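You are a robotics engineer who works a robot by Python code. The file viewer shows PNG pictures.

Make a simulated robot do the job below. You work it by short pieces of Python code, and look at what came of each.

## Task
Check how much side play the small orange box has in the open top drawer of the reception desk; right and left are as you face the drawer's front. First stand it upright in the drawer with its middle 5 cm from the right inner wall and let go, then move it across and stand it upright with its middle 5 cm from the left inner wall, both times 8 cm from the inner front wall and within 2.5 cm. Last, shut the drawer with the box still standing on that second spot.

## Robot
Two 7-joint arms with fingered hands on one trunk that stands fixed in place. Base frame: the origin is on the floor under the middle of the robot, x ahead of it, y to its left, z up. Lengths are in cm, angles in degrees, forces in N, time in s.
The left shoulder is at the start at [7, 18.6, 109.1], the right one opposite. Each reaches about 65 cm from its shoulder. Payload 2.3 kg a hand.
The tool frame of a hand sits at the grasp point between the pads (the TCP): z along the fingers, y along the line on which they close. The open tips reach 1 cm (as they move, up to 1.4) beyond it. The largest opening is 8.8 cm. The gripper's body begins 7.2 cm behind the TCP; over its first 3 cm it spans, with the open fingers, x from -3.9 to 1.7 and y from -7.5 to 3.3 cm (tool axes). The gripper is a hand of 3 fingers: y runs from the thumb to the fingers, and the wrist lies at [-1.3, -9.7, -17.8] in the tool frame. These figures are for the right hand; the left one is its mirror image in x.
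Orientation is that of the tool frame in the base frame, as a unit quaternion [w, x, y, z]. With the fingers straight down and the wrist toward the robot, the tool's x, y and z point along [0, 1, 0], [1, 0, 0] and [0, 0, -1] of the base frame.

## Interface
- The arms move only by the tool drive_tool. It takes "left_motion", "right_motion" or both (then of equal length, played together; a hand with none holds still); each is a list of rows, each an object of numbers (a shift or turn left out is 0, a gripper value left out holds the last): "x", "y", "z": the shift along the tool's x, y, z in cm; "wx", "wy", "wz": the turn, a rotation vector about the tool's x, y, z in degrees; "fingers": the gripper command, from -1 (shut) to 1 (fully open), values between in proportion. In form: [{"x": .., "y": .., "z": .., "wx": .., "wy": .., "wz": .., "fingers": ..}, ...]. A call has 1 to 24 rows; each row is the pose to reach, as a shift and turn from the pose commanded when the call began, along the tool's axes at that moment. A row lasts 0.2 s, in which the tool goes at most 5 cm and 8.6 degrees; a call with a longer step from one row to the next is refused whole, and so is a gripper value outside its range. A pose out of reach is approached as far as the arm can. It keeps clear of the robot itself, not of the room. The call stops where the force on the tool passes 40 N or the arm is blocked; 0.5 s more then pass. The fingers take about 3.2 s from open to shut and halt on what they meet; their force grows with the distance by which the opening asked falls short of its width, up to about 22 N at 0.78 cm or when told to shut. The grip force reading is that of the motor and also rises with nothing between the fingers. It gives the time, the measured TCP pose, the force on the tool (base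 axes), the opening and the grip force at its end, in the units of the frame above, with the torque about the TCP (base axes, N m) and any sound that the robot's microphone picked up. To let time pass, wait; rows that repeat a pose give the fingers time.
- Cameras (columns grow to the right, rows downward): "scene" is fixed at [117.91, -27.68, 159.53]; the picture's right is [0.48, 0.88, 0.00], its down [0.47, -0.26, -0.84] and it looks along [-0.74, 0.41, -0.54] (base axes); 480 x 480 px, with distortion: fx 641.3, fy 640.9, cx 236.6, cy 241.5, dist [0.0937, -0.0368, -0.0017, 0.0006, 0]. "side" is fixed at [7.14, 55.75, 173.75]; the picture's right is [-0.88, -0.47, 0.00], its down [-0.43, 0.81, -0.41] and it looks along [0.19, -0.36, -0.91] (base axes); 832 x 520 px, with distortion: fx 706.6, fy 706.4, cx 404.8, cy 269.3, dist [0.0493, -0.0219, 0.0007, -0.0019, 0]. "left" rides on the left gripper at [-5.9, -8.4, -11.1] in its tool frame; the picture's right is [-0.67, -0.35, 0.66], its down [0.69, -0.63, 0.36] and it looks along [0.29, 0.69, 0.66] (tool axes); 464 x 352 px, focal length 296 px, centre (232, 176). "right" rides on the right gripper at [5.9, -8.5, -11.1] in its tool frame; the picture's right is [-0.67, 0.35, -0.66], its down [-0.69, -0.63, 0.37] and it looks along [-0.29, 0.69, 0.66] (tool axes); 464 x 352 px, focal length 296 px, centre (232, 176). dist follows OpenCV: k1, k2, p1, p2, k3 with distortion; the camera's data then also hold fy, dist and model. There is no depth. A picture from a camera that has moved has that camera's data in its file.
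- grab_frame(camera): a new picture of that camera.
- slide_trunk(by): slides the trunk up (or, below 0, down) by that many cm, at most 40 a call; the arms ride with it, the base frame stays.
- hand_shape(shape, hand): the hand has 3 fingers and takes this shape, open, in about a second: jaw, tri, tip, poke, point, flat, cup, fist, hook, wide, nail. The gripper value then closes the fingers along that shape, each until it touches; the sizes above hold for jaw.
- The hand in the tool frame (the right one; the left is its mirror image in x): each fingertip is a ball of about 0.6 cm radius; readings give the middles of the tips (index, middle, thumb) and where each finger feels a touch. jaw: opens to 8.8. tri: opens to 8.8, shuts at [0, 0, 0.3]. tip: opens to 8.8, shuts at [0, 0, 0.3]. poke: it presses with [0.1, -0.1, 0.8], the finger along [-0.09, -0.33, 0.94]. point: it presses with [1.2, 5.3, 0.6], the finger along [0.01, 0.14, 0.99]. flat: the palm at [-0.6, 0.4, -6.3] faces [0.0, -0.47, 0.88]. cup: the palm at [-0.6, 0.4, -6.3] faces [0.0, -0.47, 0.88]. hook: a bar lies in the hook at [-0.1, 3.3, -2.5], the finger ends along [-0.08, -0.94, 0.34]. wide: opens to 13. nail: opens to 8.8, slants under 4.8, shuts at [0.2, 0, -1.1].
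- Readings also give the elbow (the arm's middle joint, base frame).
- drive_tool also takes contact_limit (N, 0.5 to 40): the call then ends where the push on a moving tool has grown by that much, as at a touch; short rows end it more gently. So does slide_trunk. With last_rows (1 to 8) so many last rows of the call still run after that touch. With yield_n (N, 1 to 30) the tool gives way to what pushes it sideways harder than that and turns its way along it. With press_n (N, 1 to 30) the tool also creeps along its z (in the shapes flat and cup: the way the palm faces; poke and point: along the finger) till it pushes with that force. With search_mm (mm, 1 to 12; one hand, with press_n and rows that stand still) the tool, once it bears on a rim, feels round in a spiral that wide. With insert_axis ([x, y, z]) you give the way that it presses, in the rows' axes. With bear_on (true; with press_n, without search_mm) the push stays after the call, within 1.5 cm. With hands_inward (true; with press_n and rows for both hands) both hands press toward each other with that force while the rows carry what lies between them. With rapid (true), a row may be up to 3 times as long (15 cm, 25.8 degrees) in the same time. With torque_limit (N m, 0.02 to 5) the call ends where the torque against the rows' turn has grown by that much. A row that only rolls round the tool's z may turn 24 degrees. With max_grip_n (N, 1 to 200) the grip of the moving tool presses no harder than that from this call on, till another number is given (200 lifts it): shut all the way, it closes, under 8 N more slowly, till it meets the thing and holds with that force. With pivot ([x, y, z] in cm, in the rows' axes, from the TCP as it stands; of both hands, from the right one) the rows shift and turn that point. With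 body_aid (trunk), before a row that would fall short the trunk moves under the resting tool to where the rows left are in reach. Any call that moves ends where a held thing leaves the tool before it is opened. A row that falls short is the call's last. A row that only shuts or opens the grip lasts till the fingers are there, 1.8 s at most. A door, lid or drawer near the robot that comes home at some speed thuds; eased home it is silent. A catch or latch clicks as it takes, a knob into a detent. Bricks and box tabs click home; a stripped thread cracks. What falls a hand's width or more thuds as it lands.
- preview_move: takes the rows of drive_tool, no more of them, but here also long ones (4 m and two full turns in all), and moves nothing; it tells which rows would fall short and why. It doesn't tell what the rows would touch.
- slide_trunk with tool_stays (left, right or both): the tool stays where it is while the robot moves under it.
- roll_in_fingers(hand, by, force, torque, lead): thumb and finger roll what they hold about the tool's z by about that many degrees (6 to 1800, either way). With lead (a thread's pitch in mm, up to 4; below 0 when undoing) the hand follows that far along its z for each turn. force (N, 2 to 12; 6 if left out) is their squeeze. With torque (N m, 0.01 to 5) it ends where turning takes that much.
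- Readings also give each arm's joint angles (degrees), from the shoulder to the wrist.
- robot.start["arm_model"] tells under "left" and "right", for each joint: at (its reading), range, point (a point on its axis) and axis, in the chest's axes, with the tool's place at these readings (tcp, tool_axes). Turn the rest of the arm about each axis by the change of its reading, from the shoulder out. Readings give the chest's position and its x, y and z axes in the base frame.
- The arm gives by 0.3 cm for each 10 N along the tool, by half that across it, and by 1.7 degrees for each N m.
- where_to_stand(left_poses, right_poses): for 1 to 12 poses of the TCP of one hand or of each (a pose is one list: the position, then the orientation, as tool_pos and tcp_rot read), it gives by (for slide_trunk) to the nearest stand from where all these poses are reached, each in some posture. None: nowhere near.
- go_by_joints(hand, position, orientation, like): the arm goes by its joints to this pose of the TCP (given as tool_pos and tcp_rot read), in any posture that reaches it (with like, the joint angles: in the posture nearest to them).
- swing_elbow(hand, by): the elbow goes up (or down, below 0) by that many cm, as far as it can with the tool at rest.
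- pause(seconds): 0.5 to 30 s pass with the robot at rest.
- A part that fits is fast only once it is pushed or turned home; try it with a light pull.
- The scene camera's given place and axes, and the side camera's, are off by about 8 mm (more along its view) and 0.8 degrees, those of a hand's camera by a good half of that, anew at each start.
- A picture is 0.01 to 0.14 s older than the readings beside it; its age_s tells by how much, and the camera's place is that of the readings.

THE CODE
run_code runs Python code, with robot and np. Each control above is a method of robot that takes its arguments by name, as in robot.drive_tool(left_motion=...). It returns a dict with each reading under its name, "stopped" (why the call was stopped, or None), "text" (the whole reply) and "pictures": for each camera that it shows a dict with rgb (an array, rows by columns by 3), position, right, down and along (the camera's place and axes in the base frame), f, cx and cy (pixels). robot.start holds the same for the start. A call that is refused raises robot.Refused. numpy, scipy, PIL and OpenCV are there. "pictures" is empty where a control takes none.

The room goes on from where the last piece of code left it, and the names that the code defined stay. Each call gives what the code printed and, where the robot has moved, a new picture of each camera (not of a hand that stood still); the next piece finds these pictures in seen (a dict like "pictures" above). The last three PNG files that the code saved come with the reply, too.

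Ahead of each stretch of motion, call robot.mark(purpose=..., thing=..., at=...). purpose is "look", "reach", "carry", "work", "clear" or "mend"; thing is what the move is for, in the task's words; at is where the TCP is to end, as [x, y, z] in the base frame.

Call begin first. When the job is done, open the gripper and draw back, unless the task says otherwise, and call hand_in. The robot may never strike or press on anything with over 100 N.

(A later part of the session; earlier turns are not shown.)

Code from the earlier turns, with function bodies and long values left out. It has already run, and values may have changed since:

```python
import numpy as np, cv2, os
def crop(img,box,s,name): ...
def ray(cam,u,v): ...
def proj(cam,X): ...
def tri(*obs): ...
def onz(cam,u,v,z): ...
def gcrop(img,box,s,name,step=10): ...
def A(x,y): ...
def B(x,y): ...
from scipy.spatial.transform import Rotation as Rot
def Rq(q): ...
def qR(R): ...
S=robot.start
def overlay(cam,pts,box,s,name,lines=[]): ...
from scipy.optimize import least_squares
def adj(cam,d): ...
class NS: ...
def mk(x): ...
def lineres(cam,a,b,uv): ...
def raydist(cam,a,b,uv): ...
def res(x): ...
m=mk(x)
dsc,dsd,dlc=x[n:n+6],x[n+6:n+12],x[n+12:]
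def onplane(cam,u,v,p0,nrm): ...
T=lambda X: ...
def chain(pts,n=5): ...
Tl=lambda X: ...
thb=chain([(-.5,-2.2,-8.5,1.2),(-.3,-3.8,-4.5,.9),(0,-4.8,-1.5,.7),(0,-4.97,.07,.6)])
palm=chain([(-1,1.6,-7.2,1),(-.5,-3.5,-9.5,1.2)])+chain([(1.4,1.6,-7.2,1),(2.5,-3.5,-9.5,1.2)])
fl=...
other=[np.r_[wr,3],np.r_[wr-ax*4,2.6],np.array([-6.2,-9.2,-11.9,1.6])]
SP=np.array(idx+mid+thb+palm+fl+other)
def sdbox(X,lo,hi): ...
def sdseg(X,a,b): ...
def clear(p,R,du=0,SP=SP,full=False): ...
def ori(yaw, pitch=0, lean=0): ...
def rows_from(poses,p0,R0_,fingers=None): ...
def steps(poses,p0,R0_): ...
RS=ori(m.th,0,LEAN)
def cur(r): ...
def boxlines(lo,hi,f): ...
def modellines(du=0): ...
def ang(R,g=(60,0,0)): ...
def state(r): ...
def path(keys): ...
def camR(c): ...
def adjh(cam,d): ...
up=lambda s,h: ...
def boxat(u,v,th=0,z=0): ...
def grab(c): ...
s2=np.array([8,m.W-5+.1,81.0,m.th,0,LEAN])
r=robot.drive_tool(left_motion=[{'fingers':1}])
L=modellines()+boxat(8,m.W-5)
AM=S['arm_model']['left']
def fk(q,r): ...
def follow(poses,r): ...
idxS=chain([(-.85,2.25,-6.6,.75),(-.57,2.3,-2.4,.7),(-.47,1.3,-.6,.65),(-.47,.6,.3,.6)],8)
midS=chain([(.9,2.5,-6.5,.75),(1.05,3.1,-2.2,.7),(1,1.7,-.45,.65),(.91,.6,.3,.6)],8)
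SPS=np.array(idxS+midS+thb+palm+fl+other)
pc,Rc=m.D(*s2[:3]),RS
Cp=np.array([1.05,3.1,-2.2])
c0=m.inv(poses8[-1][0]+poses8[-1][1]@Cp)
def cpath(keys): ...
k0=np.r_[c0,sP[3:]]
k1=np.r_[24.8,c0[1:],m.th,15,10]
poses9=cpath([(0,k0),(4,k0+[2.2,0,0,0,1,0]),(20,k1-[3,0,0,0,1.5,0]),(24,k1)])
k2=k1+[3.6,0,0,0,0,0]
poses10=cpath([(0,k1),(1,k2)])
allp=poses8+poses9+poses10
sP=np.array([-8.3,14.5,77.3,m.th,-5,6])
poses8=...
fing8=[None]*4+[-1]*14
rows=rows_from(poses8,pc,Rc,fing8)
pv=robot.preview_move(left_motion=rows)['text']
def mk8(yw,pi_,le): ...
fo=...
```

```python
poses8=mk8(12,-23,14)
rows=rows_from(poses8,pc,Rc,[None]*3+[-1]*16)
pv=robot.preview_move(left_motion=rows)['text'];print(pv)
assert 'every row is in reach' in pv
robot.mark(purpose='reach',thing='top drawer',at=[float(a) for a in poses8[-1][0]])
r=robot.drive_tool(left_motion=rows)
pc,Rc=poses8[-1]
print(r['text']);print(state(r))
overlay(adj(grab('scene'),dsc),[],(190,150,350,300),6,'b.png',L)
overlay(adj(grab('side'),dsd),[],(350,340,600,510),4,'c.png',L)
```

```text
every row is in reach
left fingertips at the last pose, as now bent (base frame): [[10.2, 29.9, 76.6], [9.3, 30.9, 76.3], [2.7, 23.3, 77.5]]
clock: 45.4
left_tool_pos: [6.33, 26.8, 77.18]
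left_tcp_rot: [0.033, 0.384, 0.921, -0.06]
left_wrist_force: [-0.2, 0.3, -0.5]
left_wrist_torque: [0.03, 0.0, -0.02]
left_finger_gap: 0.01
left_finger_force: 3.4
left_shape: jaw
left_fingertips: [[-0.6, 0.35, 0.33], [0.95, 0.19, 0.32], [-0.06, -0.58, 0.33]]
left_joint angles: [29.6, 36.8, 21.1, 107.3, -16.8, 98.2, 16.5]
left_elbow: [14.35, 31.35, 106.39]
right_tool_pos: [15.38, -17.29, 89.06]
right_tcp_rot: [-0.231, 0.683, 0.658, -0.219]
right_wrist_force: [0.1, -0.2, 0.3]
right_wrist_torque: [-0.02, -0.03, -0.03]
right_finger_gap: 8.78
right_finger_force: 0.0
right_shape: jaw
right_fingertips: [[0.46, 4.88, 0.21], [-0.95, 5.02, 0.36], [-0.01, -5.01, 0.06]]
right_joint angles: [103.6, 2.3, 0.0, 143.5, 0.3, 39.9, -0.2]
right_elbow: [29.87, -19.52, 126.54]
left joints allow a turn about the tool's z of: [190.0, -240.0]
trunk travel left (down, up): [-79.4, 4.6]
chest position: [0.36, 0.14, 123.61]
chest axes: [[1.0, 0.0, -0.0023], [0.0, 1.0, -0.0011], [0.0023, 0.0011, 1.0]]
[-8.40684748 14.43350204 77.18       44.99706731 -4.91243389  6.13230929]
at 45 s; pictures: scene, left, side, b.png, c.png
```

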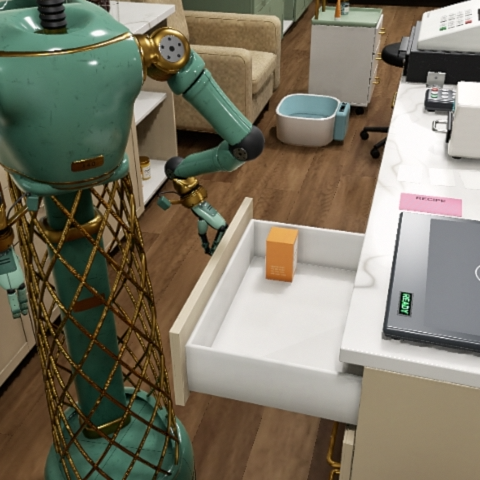

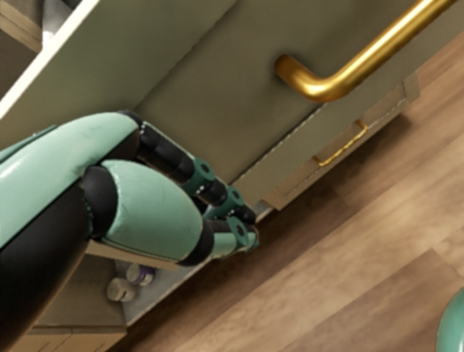

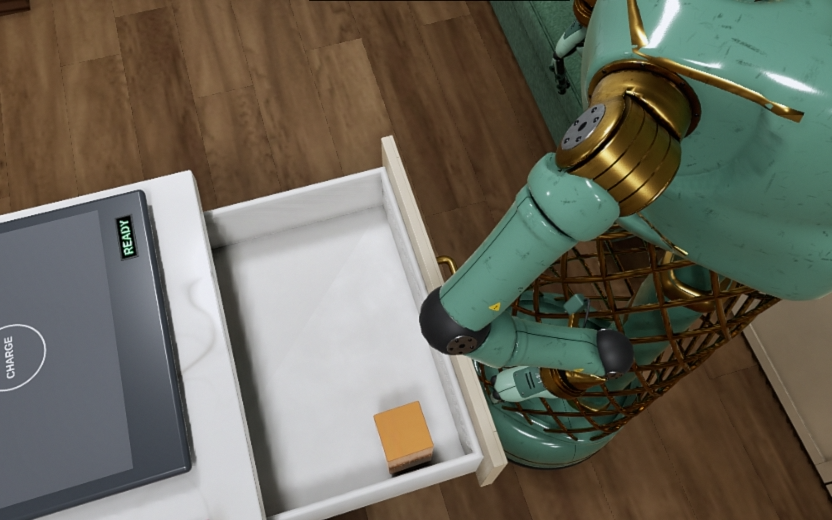

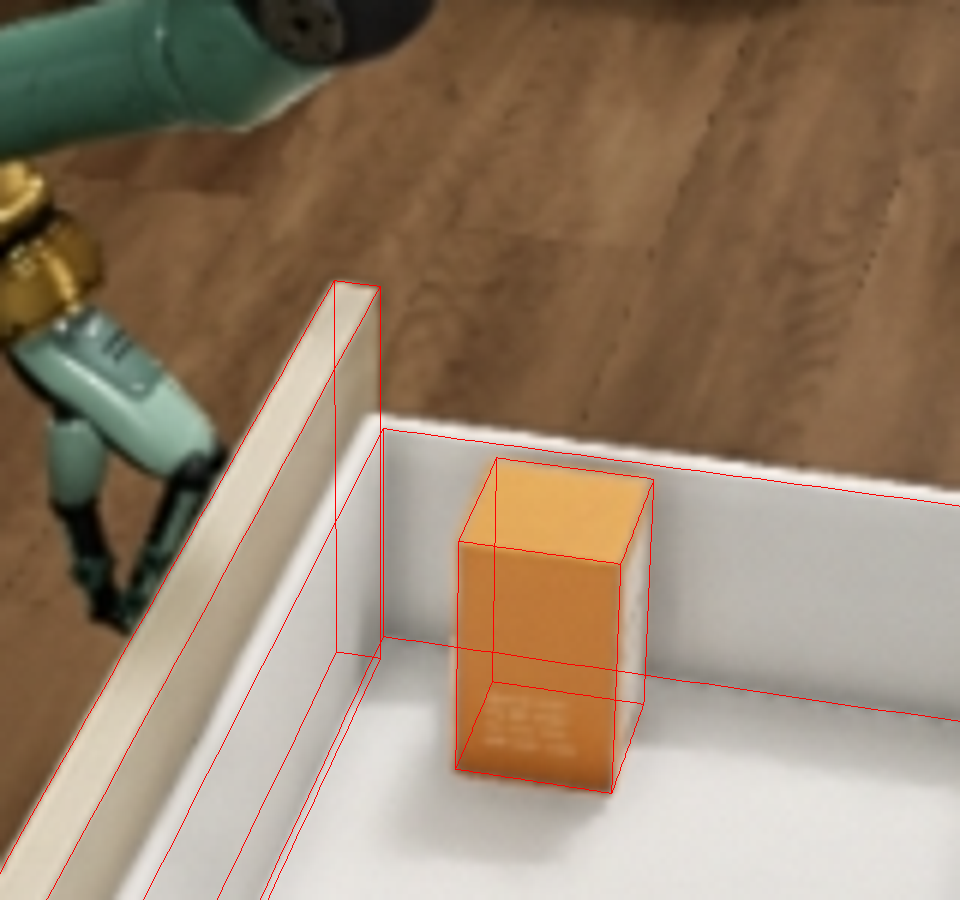

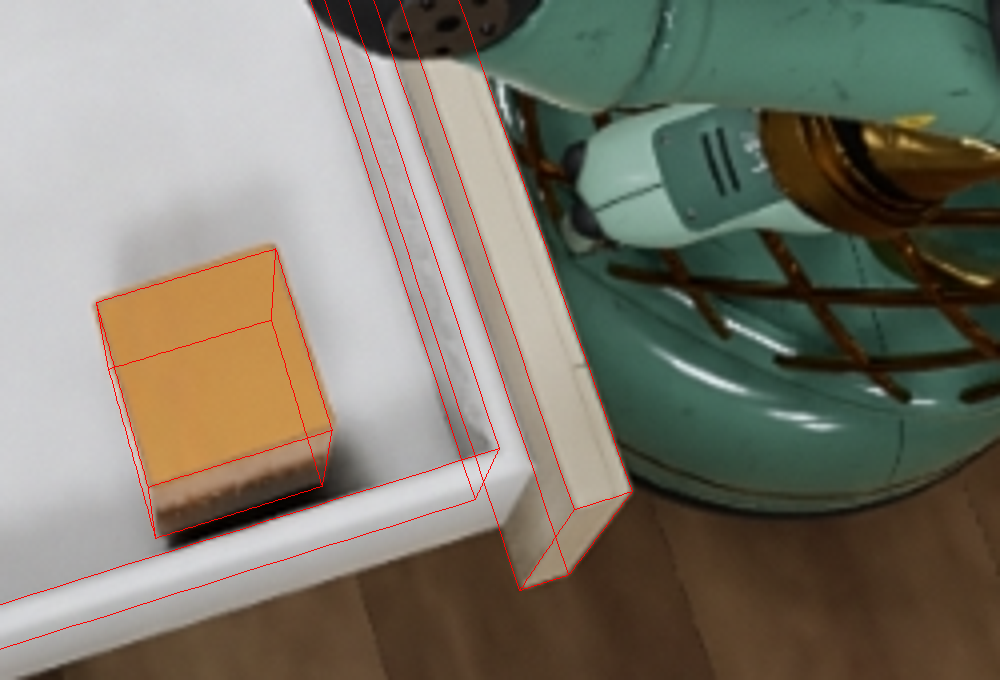

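```python
c0=m.inv(pc+Rc@Cp)
k0=np.r_[c0,sP[3:]];k1=np.r_[18.6,c0[1:],m.th,18,6]
poses9=cpath([(0,k0),(5,k0+[2.8,0,0,0,5,0]),(19,k1-[2.8,0,0,0,1.5,0]),(23,k1)])
print(steps(poses9,pc,Rc))
rows=rows_from(poses9,pc,Rc)
k2=k1+[9.8,0,0,0,0,0];pe=cpath([(0,k1),(1,k2)]);print(clear(*pe[0],31,SPS))
pv=robot.preview_move(left_motion=rows_from(poses9+pe,pc,Rc))['text'];print(pv)
assert 'every row is in reach' in pv
robot.mark(purpose='work',thing='top drawer',at=[float(a) for a in pe[0][0]-m.U*.9])
r=robot.drive_tool(left_motion=rows)
pc,Rc=poses9[-1]
print(r['text']);print(state(r))
L2=modellines(22.07)+boxat(8+22.07,m.W-5)
overlay(adj(grab('scene'),dsc),[],(250,170,420,460),3,'b.png',L2)
overlay(adj(grab('side'),dsd),[],(190,380,390,520),5,'c.png',L2)
```

```text
[(0.19, 0.3), (0.49, 0.9), (0.7, 1.2), (0.81, 1.3), (0.81, 1.2), (0.89, 1.1), (1.08, 1.2), (1.24, 1.3), (1.38, 1.4), (1.48, 1.4), (1.55, 1.4), (1.59, 1.4), (1.6, 1.3), (1.57, 1.3), (1.52, 1.2), (1.43, 1.1), (1.32, 1.0), (1.17, 0.8), (0.99, 0.6), (0.95, 0.5), (0.93, 0.5), (0.71, 0.4), (0.28, 0.1)]
{'panel': -0.87, 'bar': 5.77, 'walls': 0.98, 'desk': 2.79}
every row is in reach
left fingertips at the last pose, as now bent (base frame): [[31.5, 51.0, 76.0], [30.4, 51.9, 75.9], [30.5, 50.7, 75.7]]
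clock: 50.3
left_tool_pos: [23.79, 44.1, 76.11]
left_tcp_rot: [0.108, 0.372, 0.913, 0.128]
left_wrist_force: [-2.0, -2.1, -0.1]
left_wrist_torque: [0.08, -0.04, 0.0]
left_finger_gap: 0.01
left_finger_force: 3.4
left_shape: jaw
left_fingertips: [[-0.5, -0.01, 0.23], [0.9, 0.02, 0.23], [0.13, -0.75, 0.08]]
left_touch: [-, [0.85, 3.29, -2.27], -]
left_joint angles: [44.7, 44.6, 18.7, 73.5, -12.7, 72.7, 20.2]
left_elbow: [17.26, 33.92, 110.29]
right_tool_pos: [15.38, -17.28, 89.06]
right_tcp_rot: [-0.231, 0.683, 0.658, -0.219]
right_wrist_force: [0.3, -0.6, 0.0]
right_wrist_torque: [0.02, -0.01, 0.02]
right_finger_gap: 8.78
right_finger_force: 0.1
right_shape: jaw
right_fingertips: [[0.46, 4.88, 0.21], [-0.95, 5.02, 0.36], [-0.01, -5.01, 0.06]]
right_joint angles: [103.6, 2.3, 0.0, 143.6, 0.3, 40.0, -0.2]
right_elbow: [29.87, -19.52, 126.54]
left joints allow a turn about the tool's z of: [90.0, -180.0]
trunk travel left (down, up): [-79.4, 4.6]
chest position: [0.38, 0.15, 123.61]
chest axes: [[1.0, 0.0, -0.0025], [0.0, 1.0, -0.0011], [0.0025, 0.0011, 1.0]]
[16.17242185 14.40004305 76.11       44.71430445 18.40462157  5.85296765]
at 50 s; pictures: scene, left, side, b.png, c.png
```

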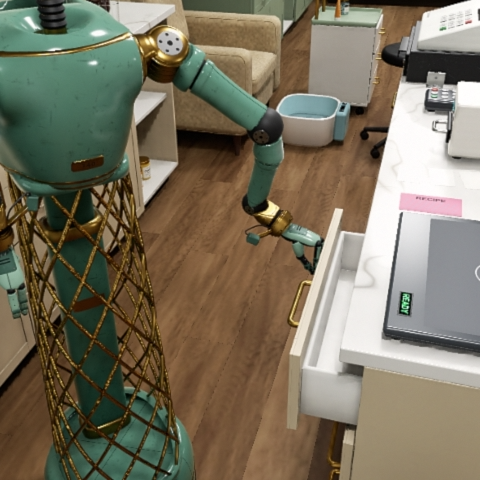

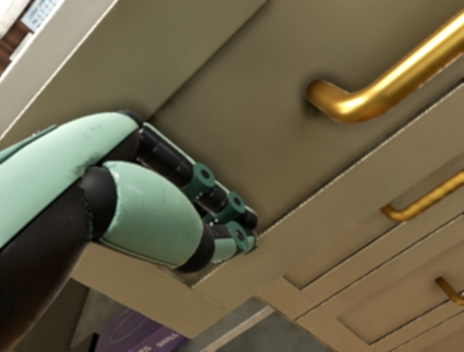

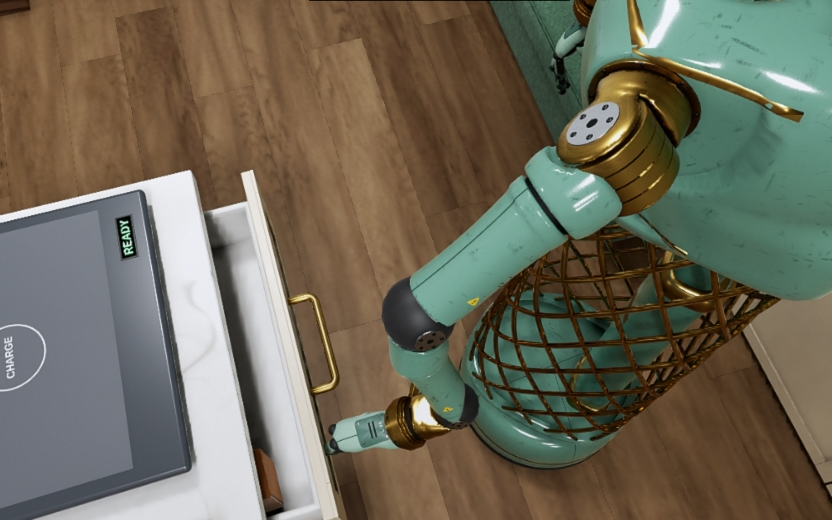

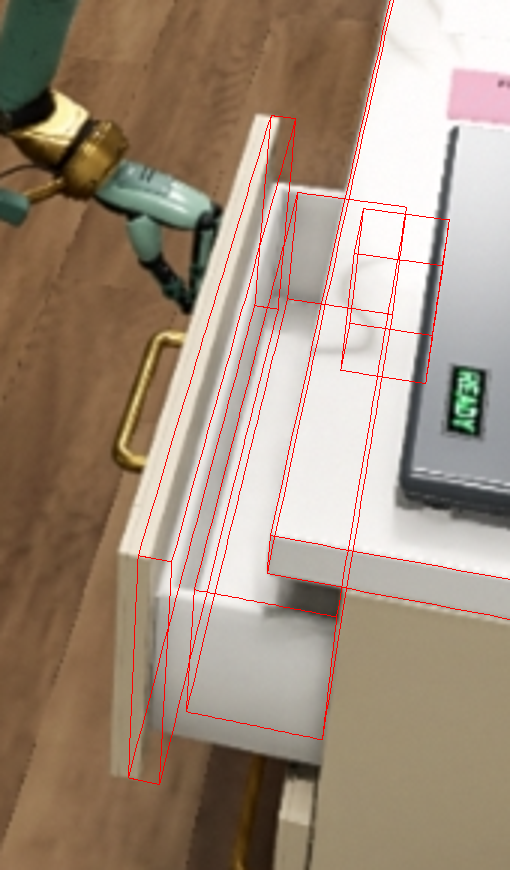

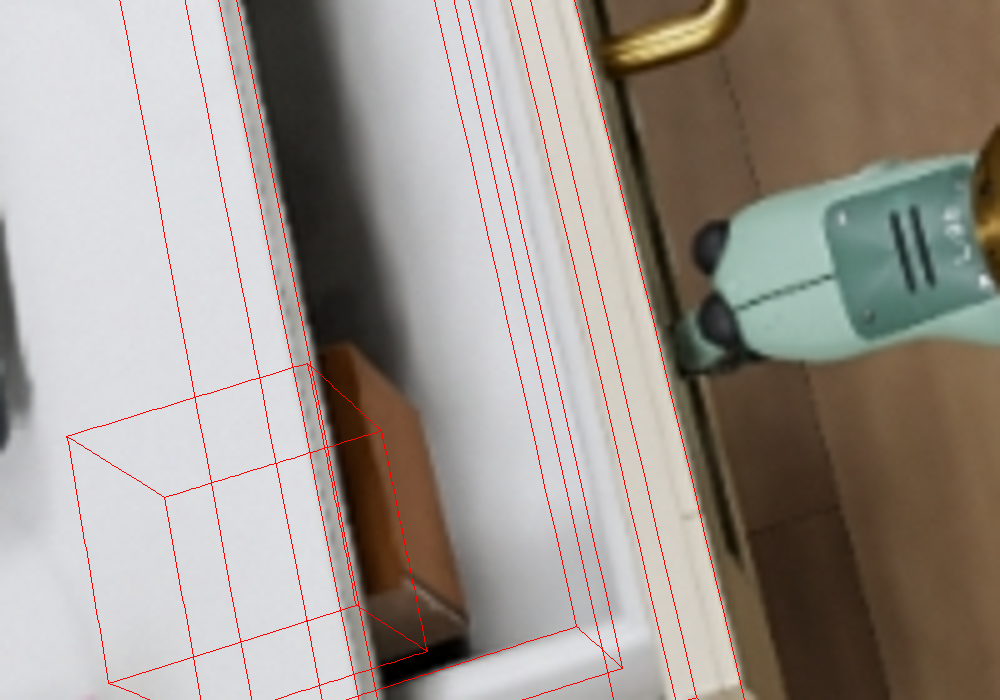

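```python
L2=modellines(21.0)+boxat(8+21.0,m.W-5)
overlay(adj(seen['side'],dsd),[],(190,380,390,520),5,'c.png',L2)
ds=list(np.arange(.5,9.1,.5))+[9.4,9.75,10.1,10.4,10.7,11.0]
poses10=[(pc+m.U*d,Rc) for d in ds]
print(len(ds),clear(*poses10[-1],31,SPS))
rows=rows_from(poses10,pc,Rc)
pv=robot.preview_move(left_motion=rows)['text'];print(pv)
assert 'every row is in reach' in pv
r=robot.drive_tool(left_motion=rows,contact_limit=8)
print(r['text']);print(state(r))
overlay(adj(grab('scene'),dsc),[],(290,280,400,480),5,'b.png',boxlines((-m.t-m.tp+31,-m.Wp,m.zpb),(-m.t+31,m.Wp,m.zpt),m.D))
```

```text
24 {'panel': -1.6, 'bar': 5.77, 'walls': -0.22, 'desk': 2.62}
every row is in reach
left fingertips at the last pose, as now bent (base frame): [[32.1, 51.6, 75.9], [31.1, 52.6, 75.9], [31.2, 51.5, 75.8]]
clock: 55.6
left_tool_pos: [31.04, 51.11, 76.2]
left_tcp_rot: [0.107, 0.369, 0.914, 0.131]
left_wrist_force: [-4.9, -5.3, 0.5]
left_wrist_torque: [0.22, -0.16, 0.05]
left_finger_gap: 0.01
left_finger_force: 3.0
left_shape: jaw
left_fingertips: [[-0.5, -0.01, 0.23], [0.88, -0.18, 0.16], [0.14, -0.77, 0.19]]
left_touch: [-, [0.85, 3.19, -2.33], -]
left_joint angles: [39.8, 41.9, 18.9, 38.3, -15.2, 43.2, 30.7]
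left_elbow: [16.82, 33.23, 108.58]
right_tool_pos: [15.3, -17.4, 88.97]
right_tcp_rot: [-0.232, 0.683, 0.658, -0.218]
right_wrist_force: [0.1, -0.1, -0.6]
right_wrist_torque: [-0.03, -0.01, 0.01]
right_finger_gap: 8.78
right_finger_force: 0.1
right_shape: jaw
right_fingertips: [[0.46, 4.88, 0.21], [-0.95, 5.02, 0.36], [-0.01, -5.01, 0.06]]
right_joint angles: [103.8, 2.3, 0.0, 143.3, 0.3, 39.5, -0.2]
right_elbow: [29.81, -19.36, 126.88]
left joints allow a turn about the tool's z of: [10.0, -80.0]
trunk travel left (down, up): [-79.4, 4.6]
chest position: [0.22, -0.02, 123.64]
chest axes: [[1.0, 0.0001, -0.0012], [0.0, 1.0, 0.0005], [0.0012, -0.0005, 1.0]]
heard: thud
stopped in row 24 (left hand): the force on the tool changed by as much as was asked; the commanded pose now lies on the row's line, as far along as the tool got
[26.2562617  14.26302535 76.2        45.09692539 18.65986739  5.67592089]
at 56 s; pictures: scene, left, side, c.png, b.png
```

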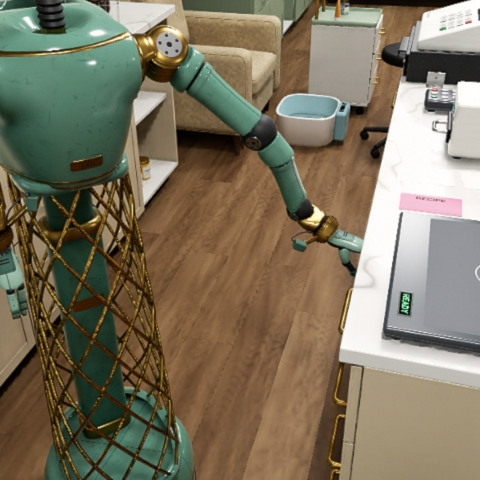

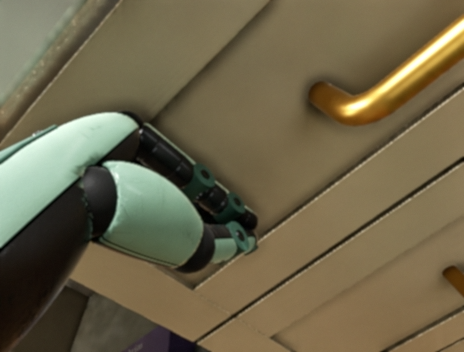

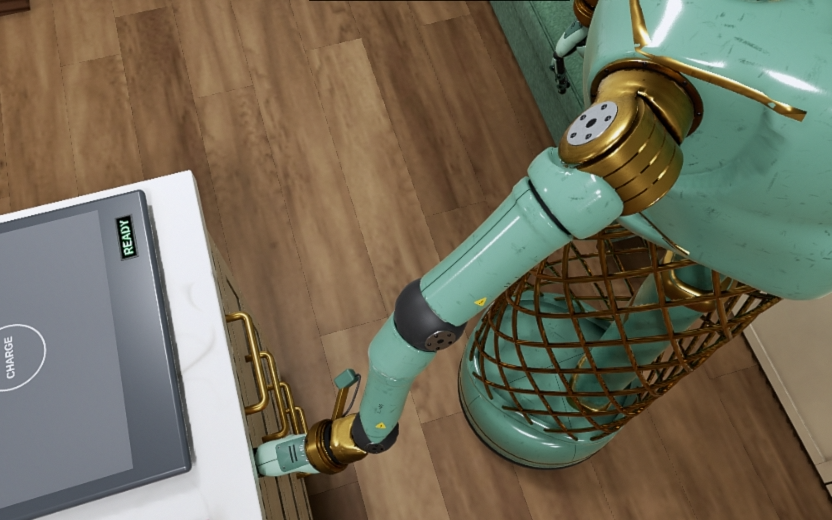

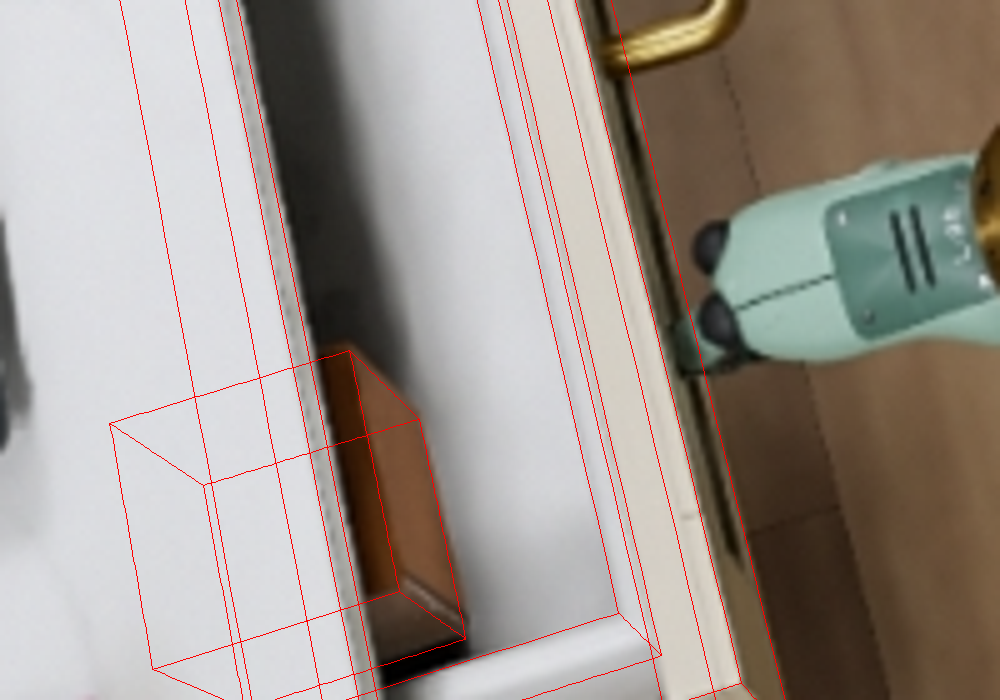

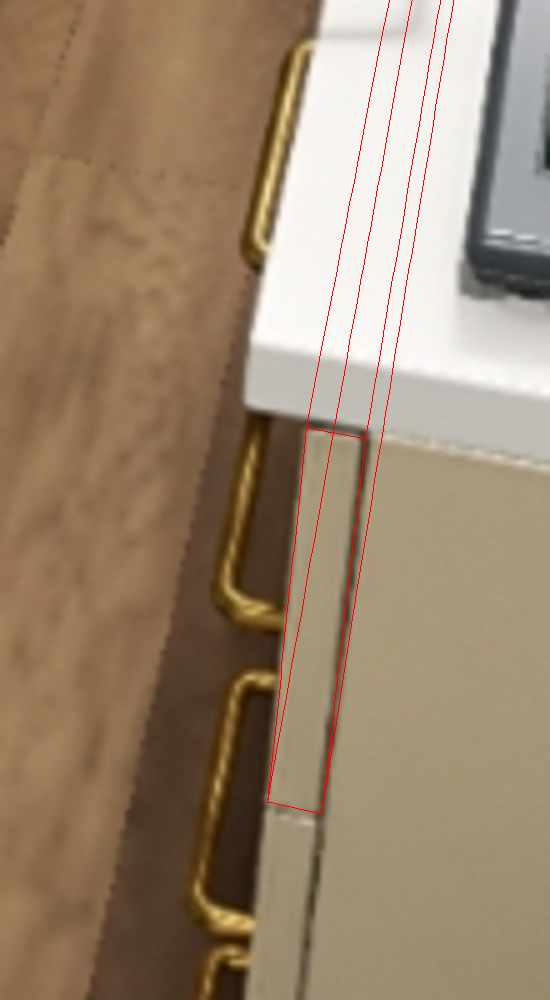

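```python
se=state(r);pc,Rc=cur(r)
poses11=path([(0,se),(12,se+[-16,0,3,0,-8,0])])
rows=rows_from(poses11,pc,Rc,[None]*2+[1]*10)
pv=robot.preview_move(left_motion=rows)['text'];print(pv)
assert 'every row is in reach' in pv
robot.mark(purpose='clear',thing='top drawer',at=[float(a) for a in poses11[-1][0]])
r=robot.drive_tool(left_motion=rows)
print(r['text']);print(state(r))
g=grab('scene');crop(g['rgb'],(290,280,400,480),5,'b.png')
```

```text
every row is in reach
left fingertips at the last pose, as now bent (base frame): [[20.2, 39.8, 79.1], [19.0, 40.7, 79.0], [19.2, 39.7, 79.0]]
clock: 58.5
left_tool_pos: [19.77, 40.14, 79.22]
left_tcp_rot: [0.082, 0.376, 0.921, 0.062]
left_wrist_force: [-0.1, 0.1, 0.0]
left_wrist_torque: [-0.01, -0.01, -0.01]
left_finger_gap: 8.06
left_finger_force: 0.0
left_shape: jaw
left_fingertips: [[-0.45, 4.98, 0.16], [0.85, 5.0, 0.31], [-0.02, -4.97, 0.09]]
left_joint angles: [56.2, 51.8, 11.2, 98.8, -19.0, 80.3, 15.8]
left_elbow: [17.67, 36.18, 113.65]
right_tool_pos: [15.35, -17.29, 89.07]
right_tcp_rot: [-0.231, 0.683, 0.658, -0.219]
right_wrist_force: [-0.1, 0.0, 0.5]
right_wrist_torque: [0.01, -0.01, 0.0]
right_finger_gap: 8.78
right_finger_force: 0.0
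right_shape: jaw
right_fingertips: [[0.46, 4.88, 0.21], [-0.95, 5.02, 0.36], [-0.01, -5.01, 0.06]]
right_joint angles: [103.5, 2.5, -0.2, 143.6, 0.0, 40.1, -0.3]
right_elbow: [29.9, -19.72, 126.69]
left joints allow a turn about the tool's z of: [260.0, -250.0]
trunk travel left (down, up): [-79.4, 4.6]
chest position: [0.29, 0.17, 123.59]
chest axes: [[1.0, 0.0, -0.0029], [0.0, 1.0, -0.0019], [0.0029, 0.0019, 1.0]]
[10.52960185 14.42417733 79.22       45.04989375 10.18351881  5.99263931]
at 58 s; pictures: scene, left, side, b.png
```

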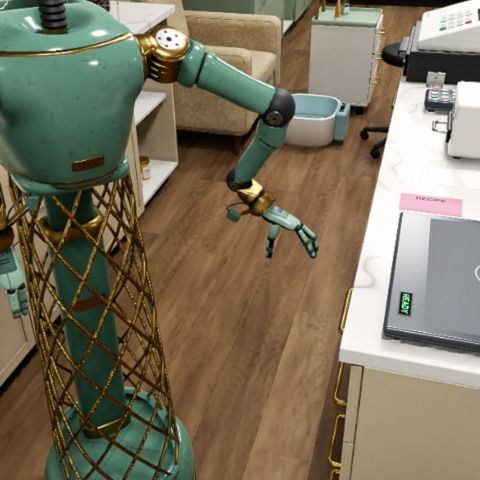

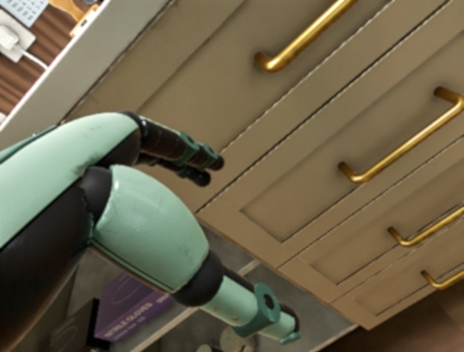

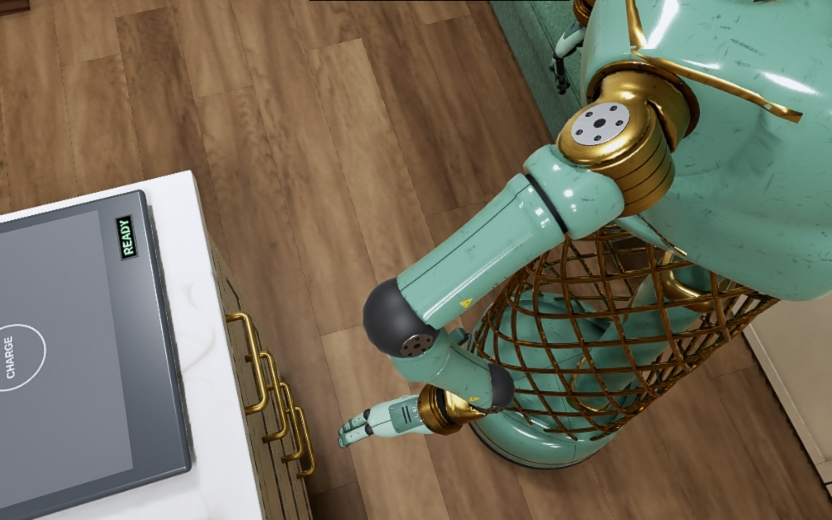

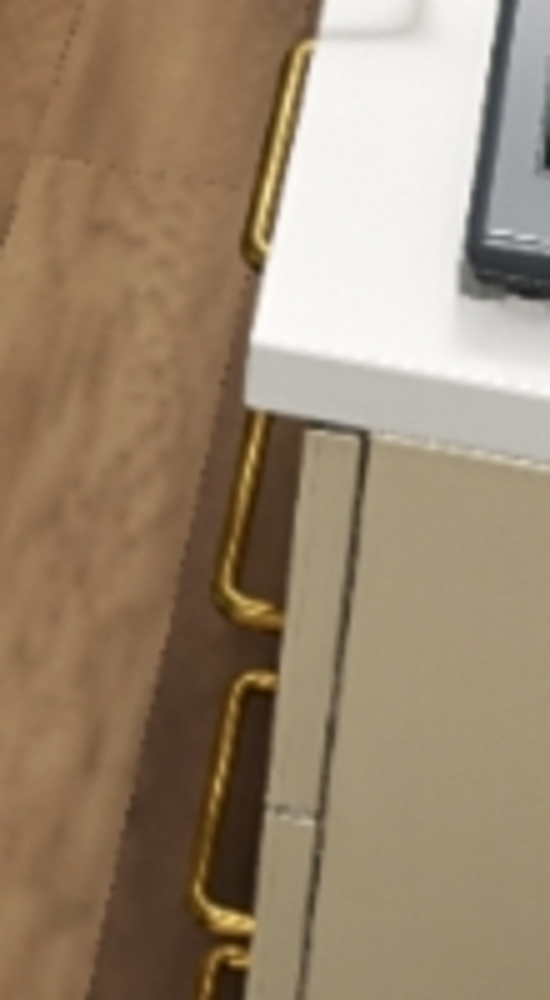

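Request:
hand_in()

```text
Handed in.
```

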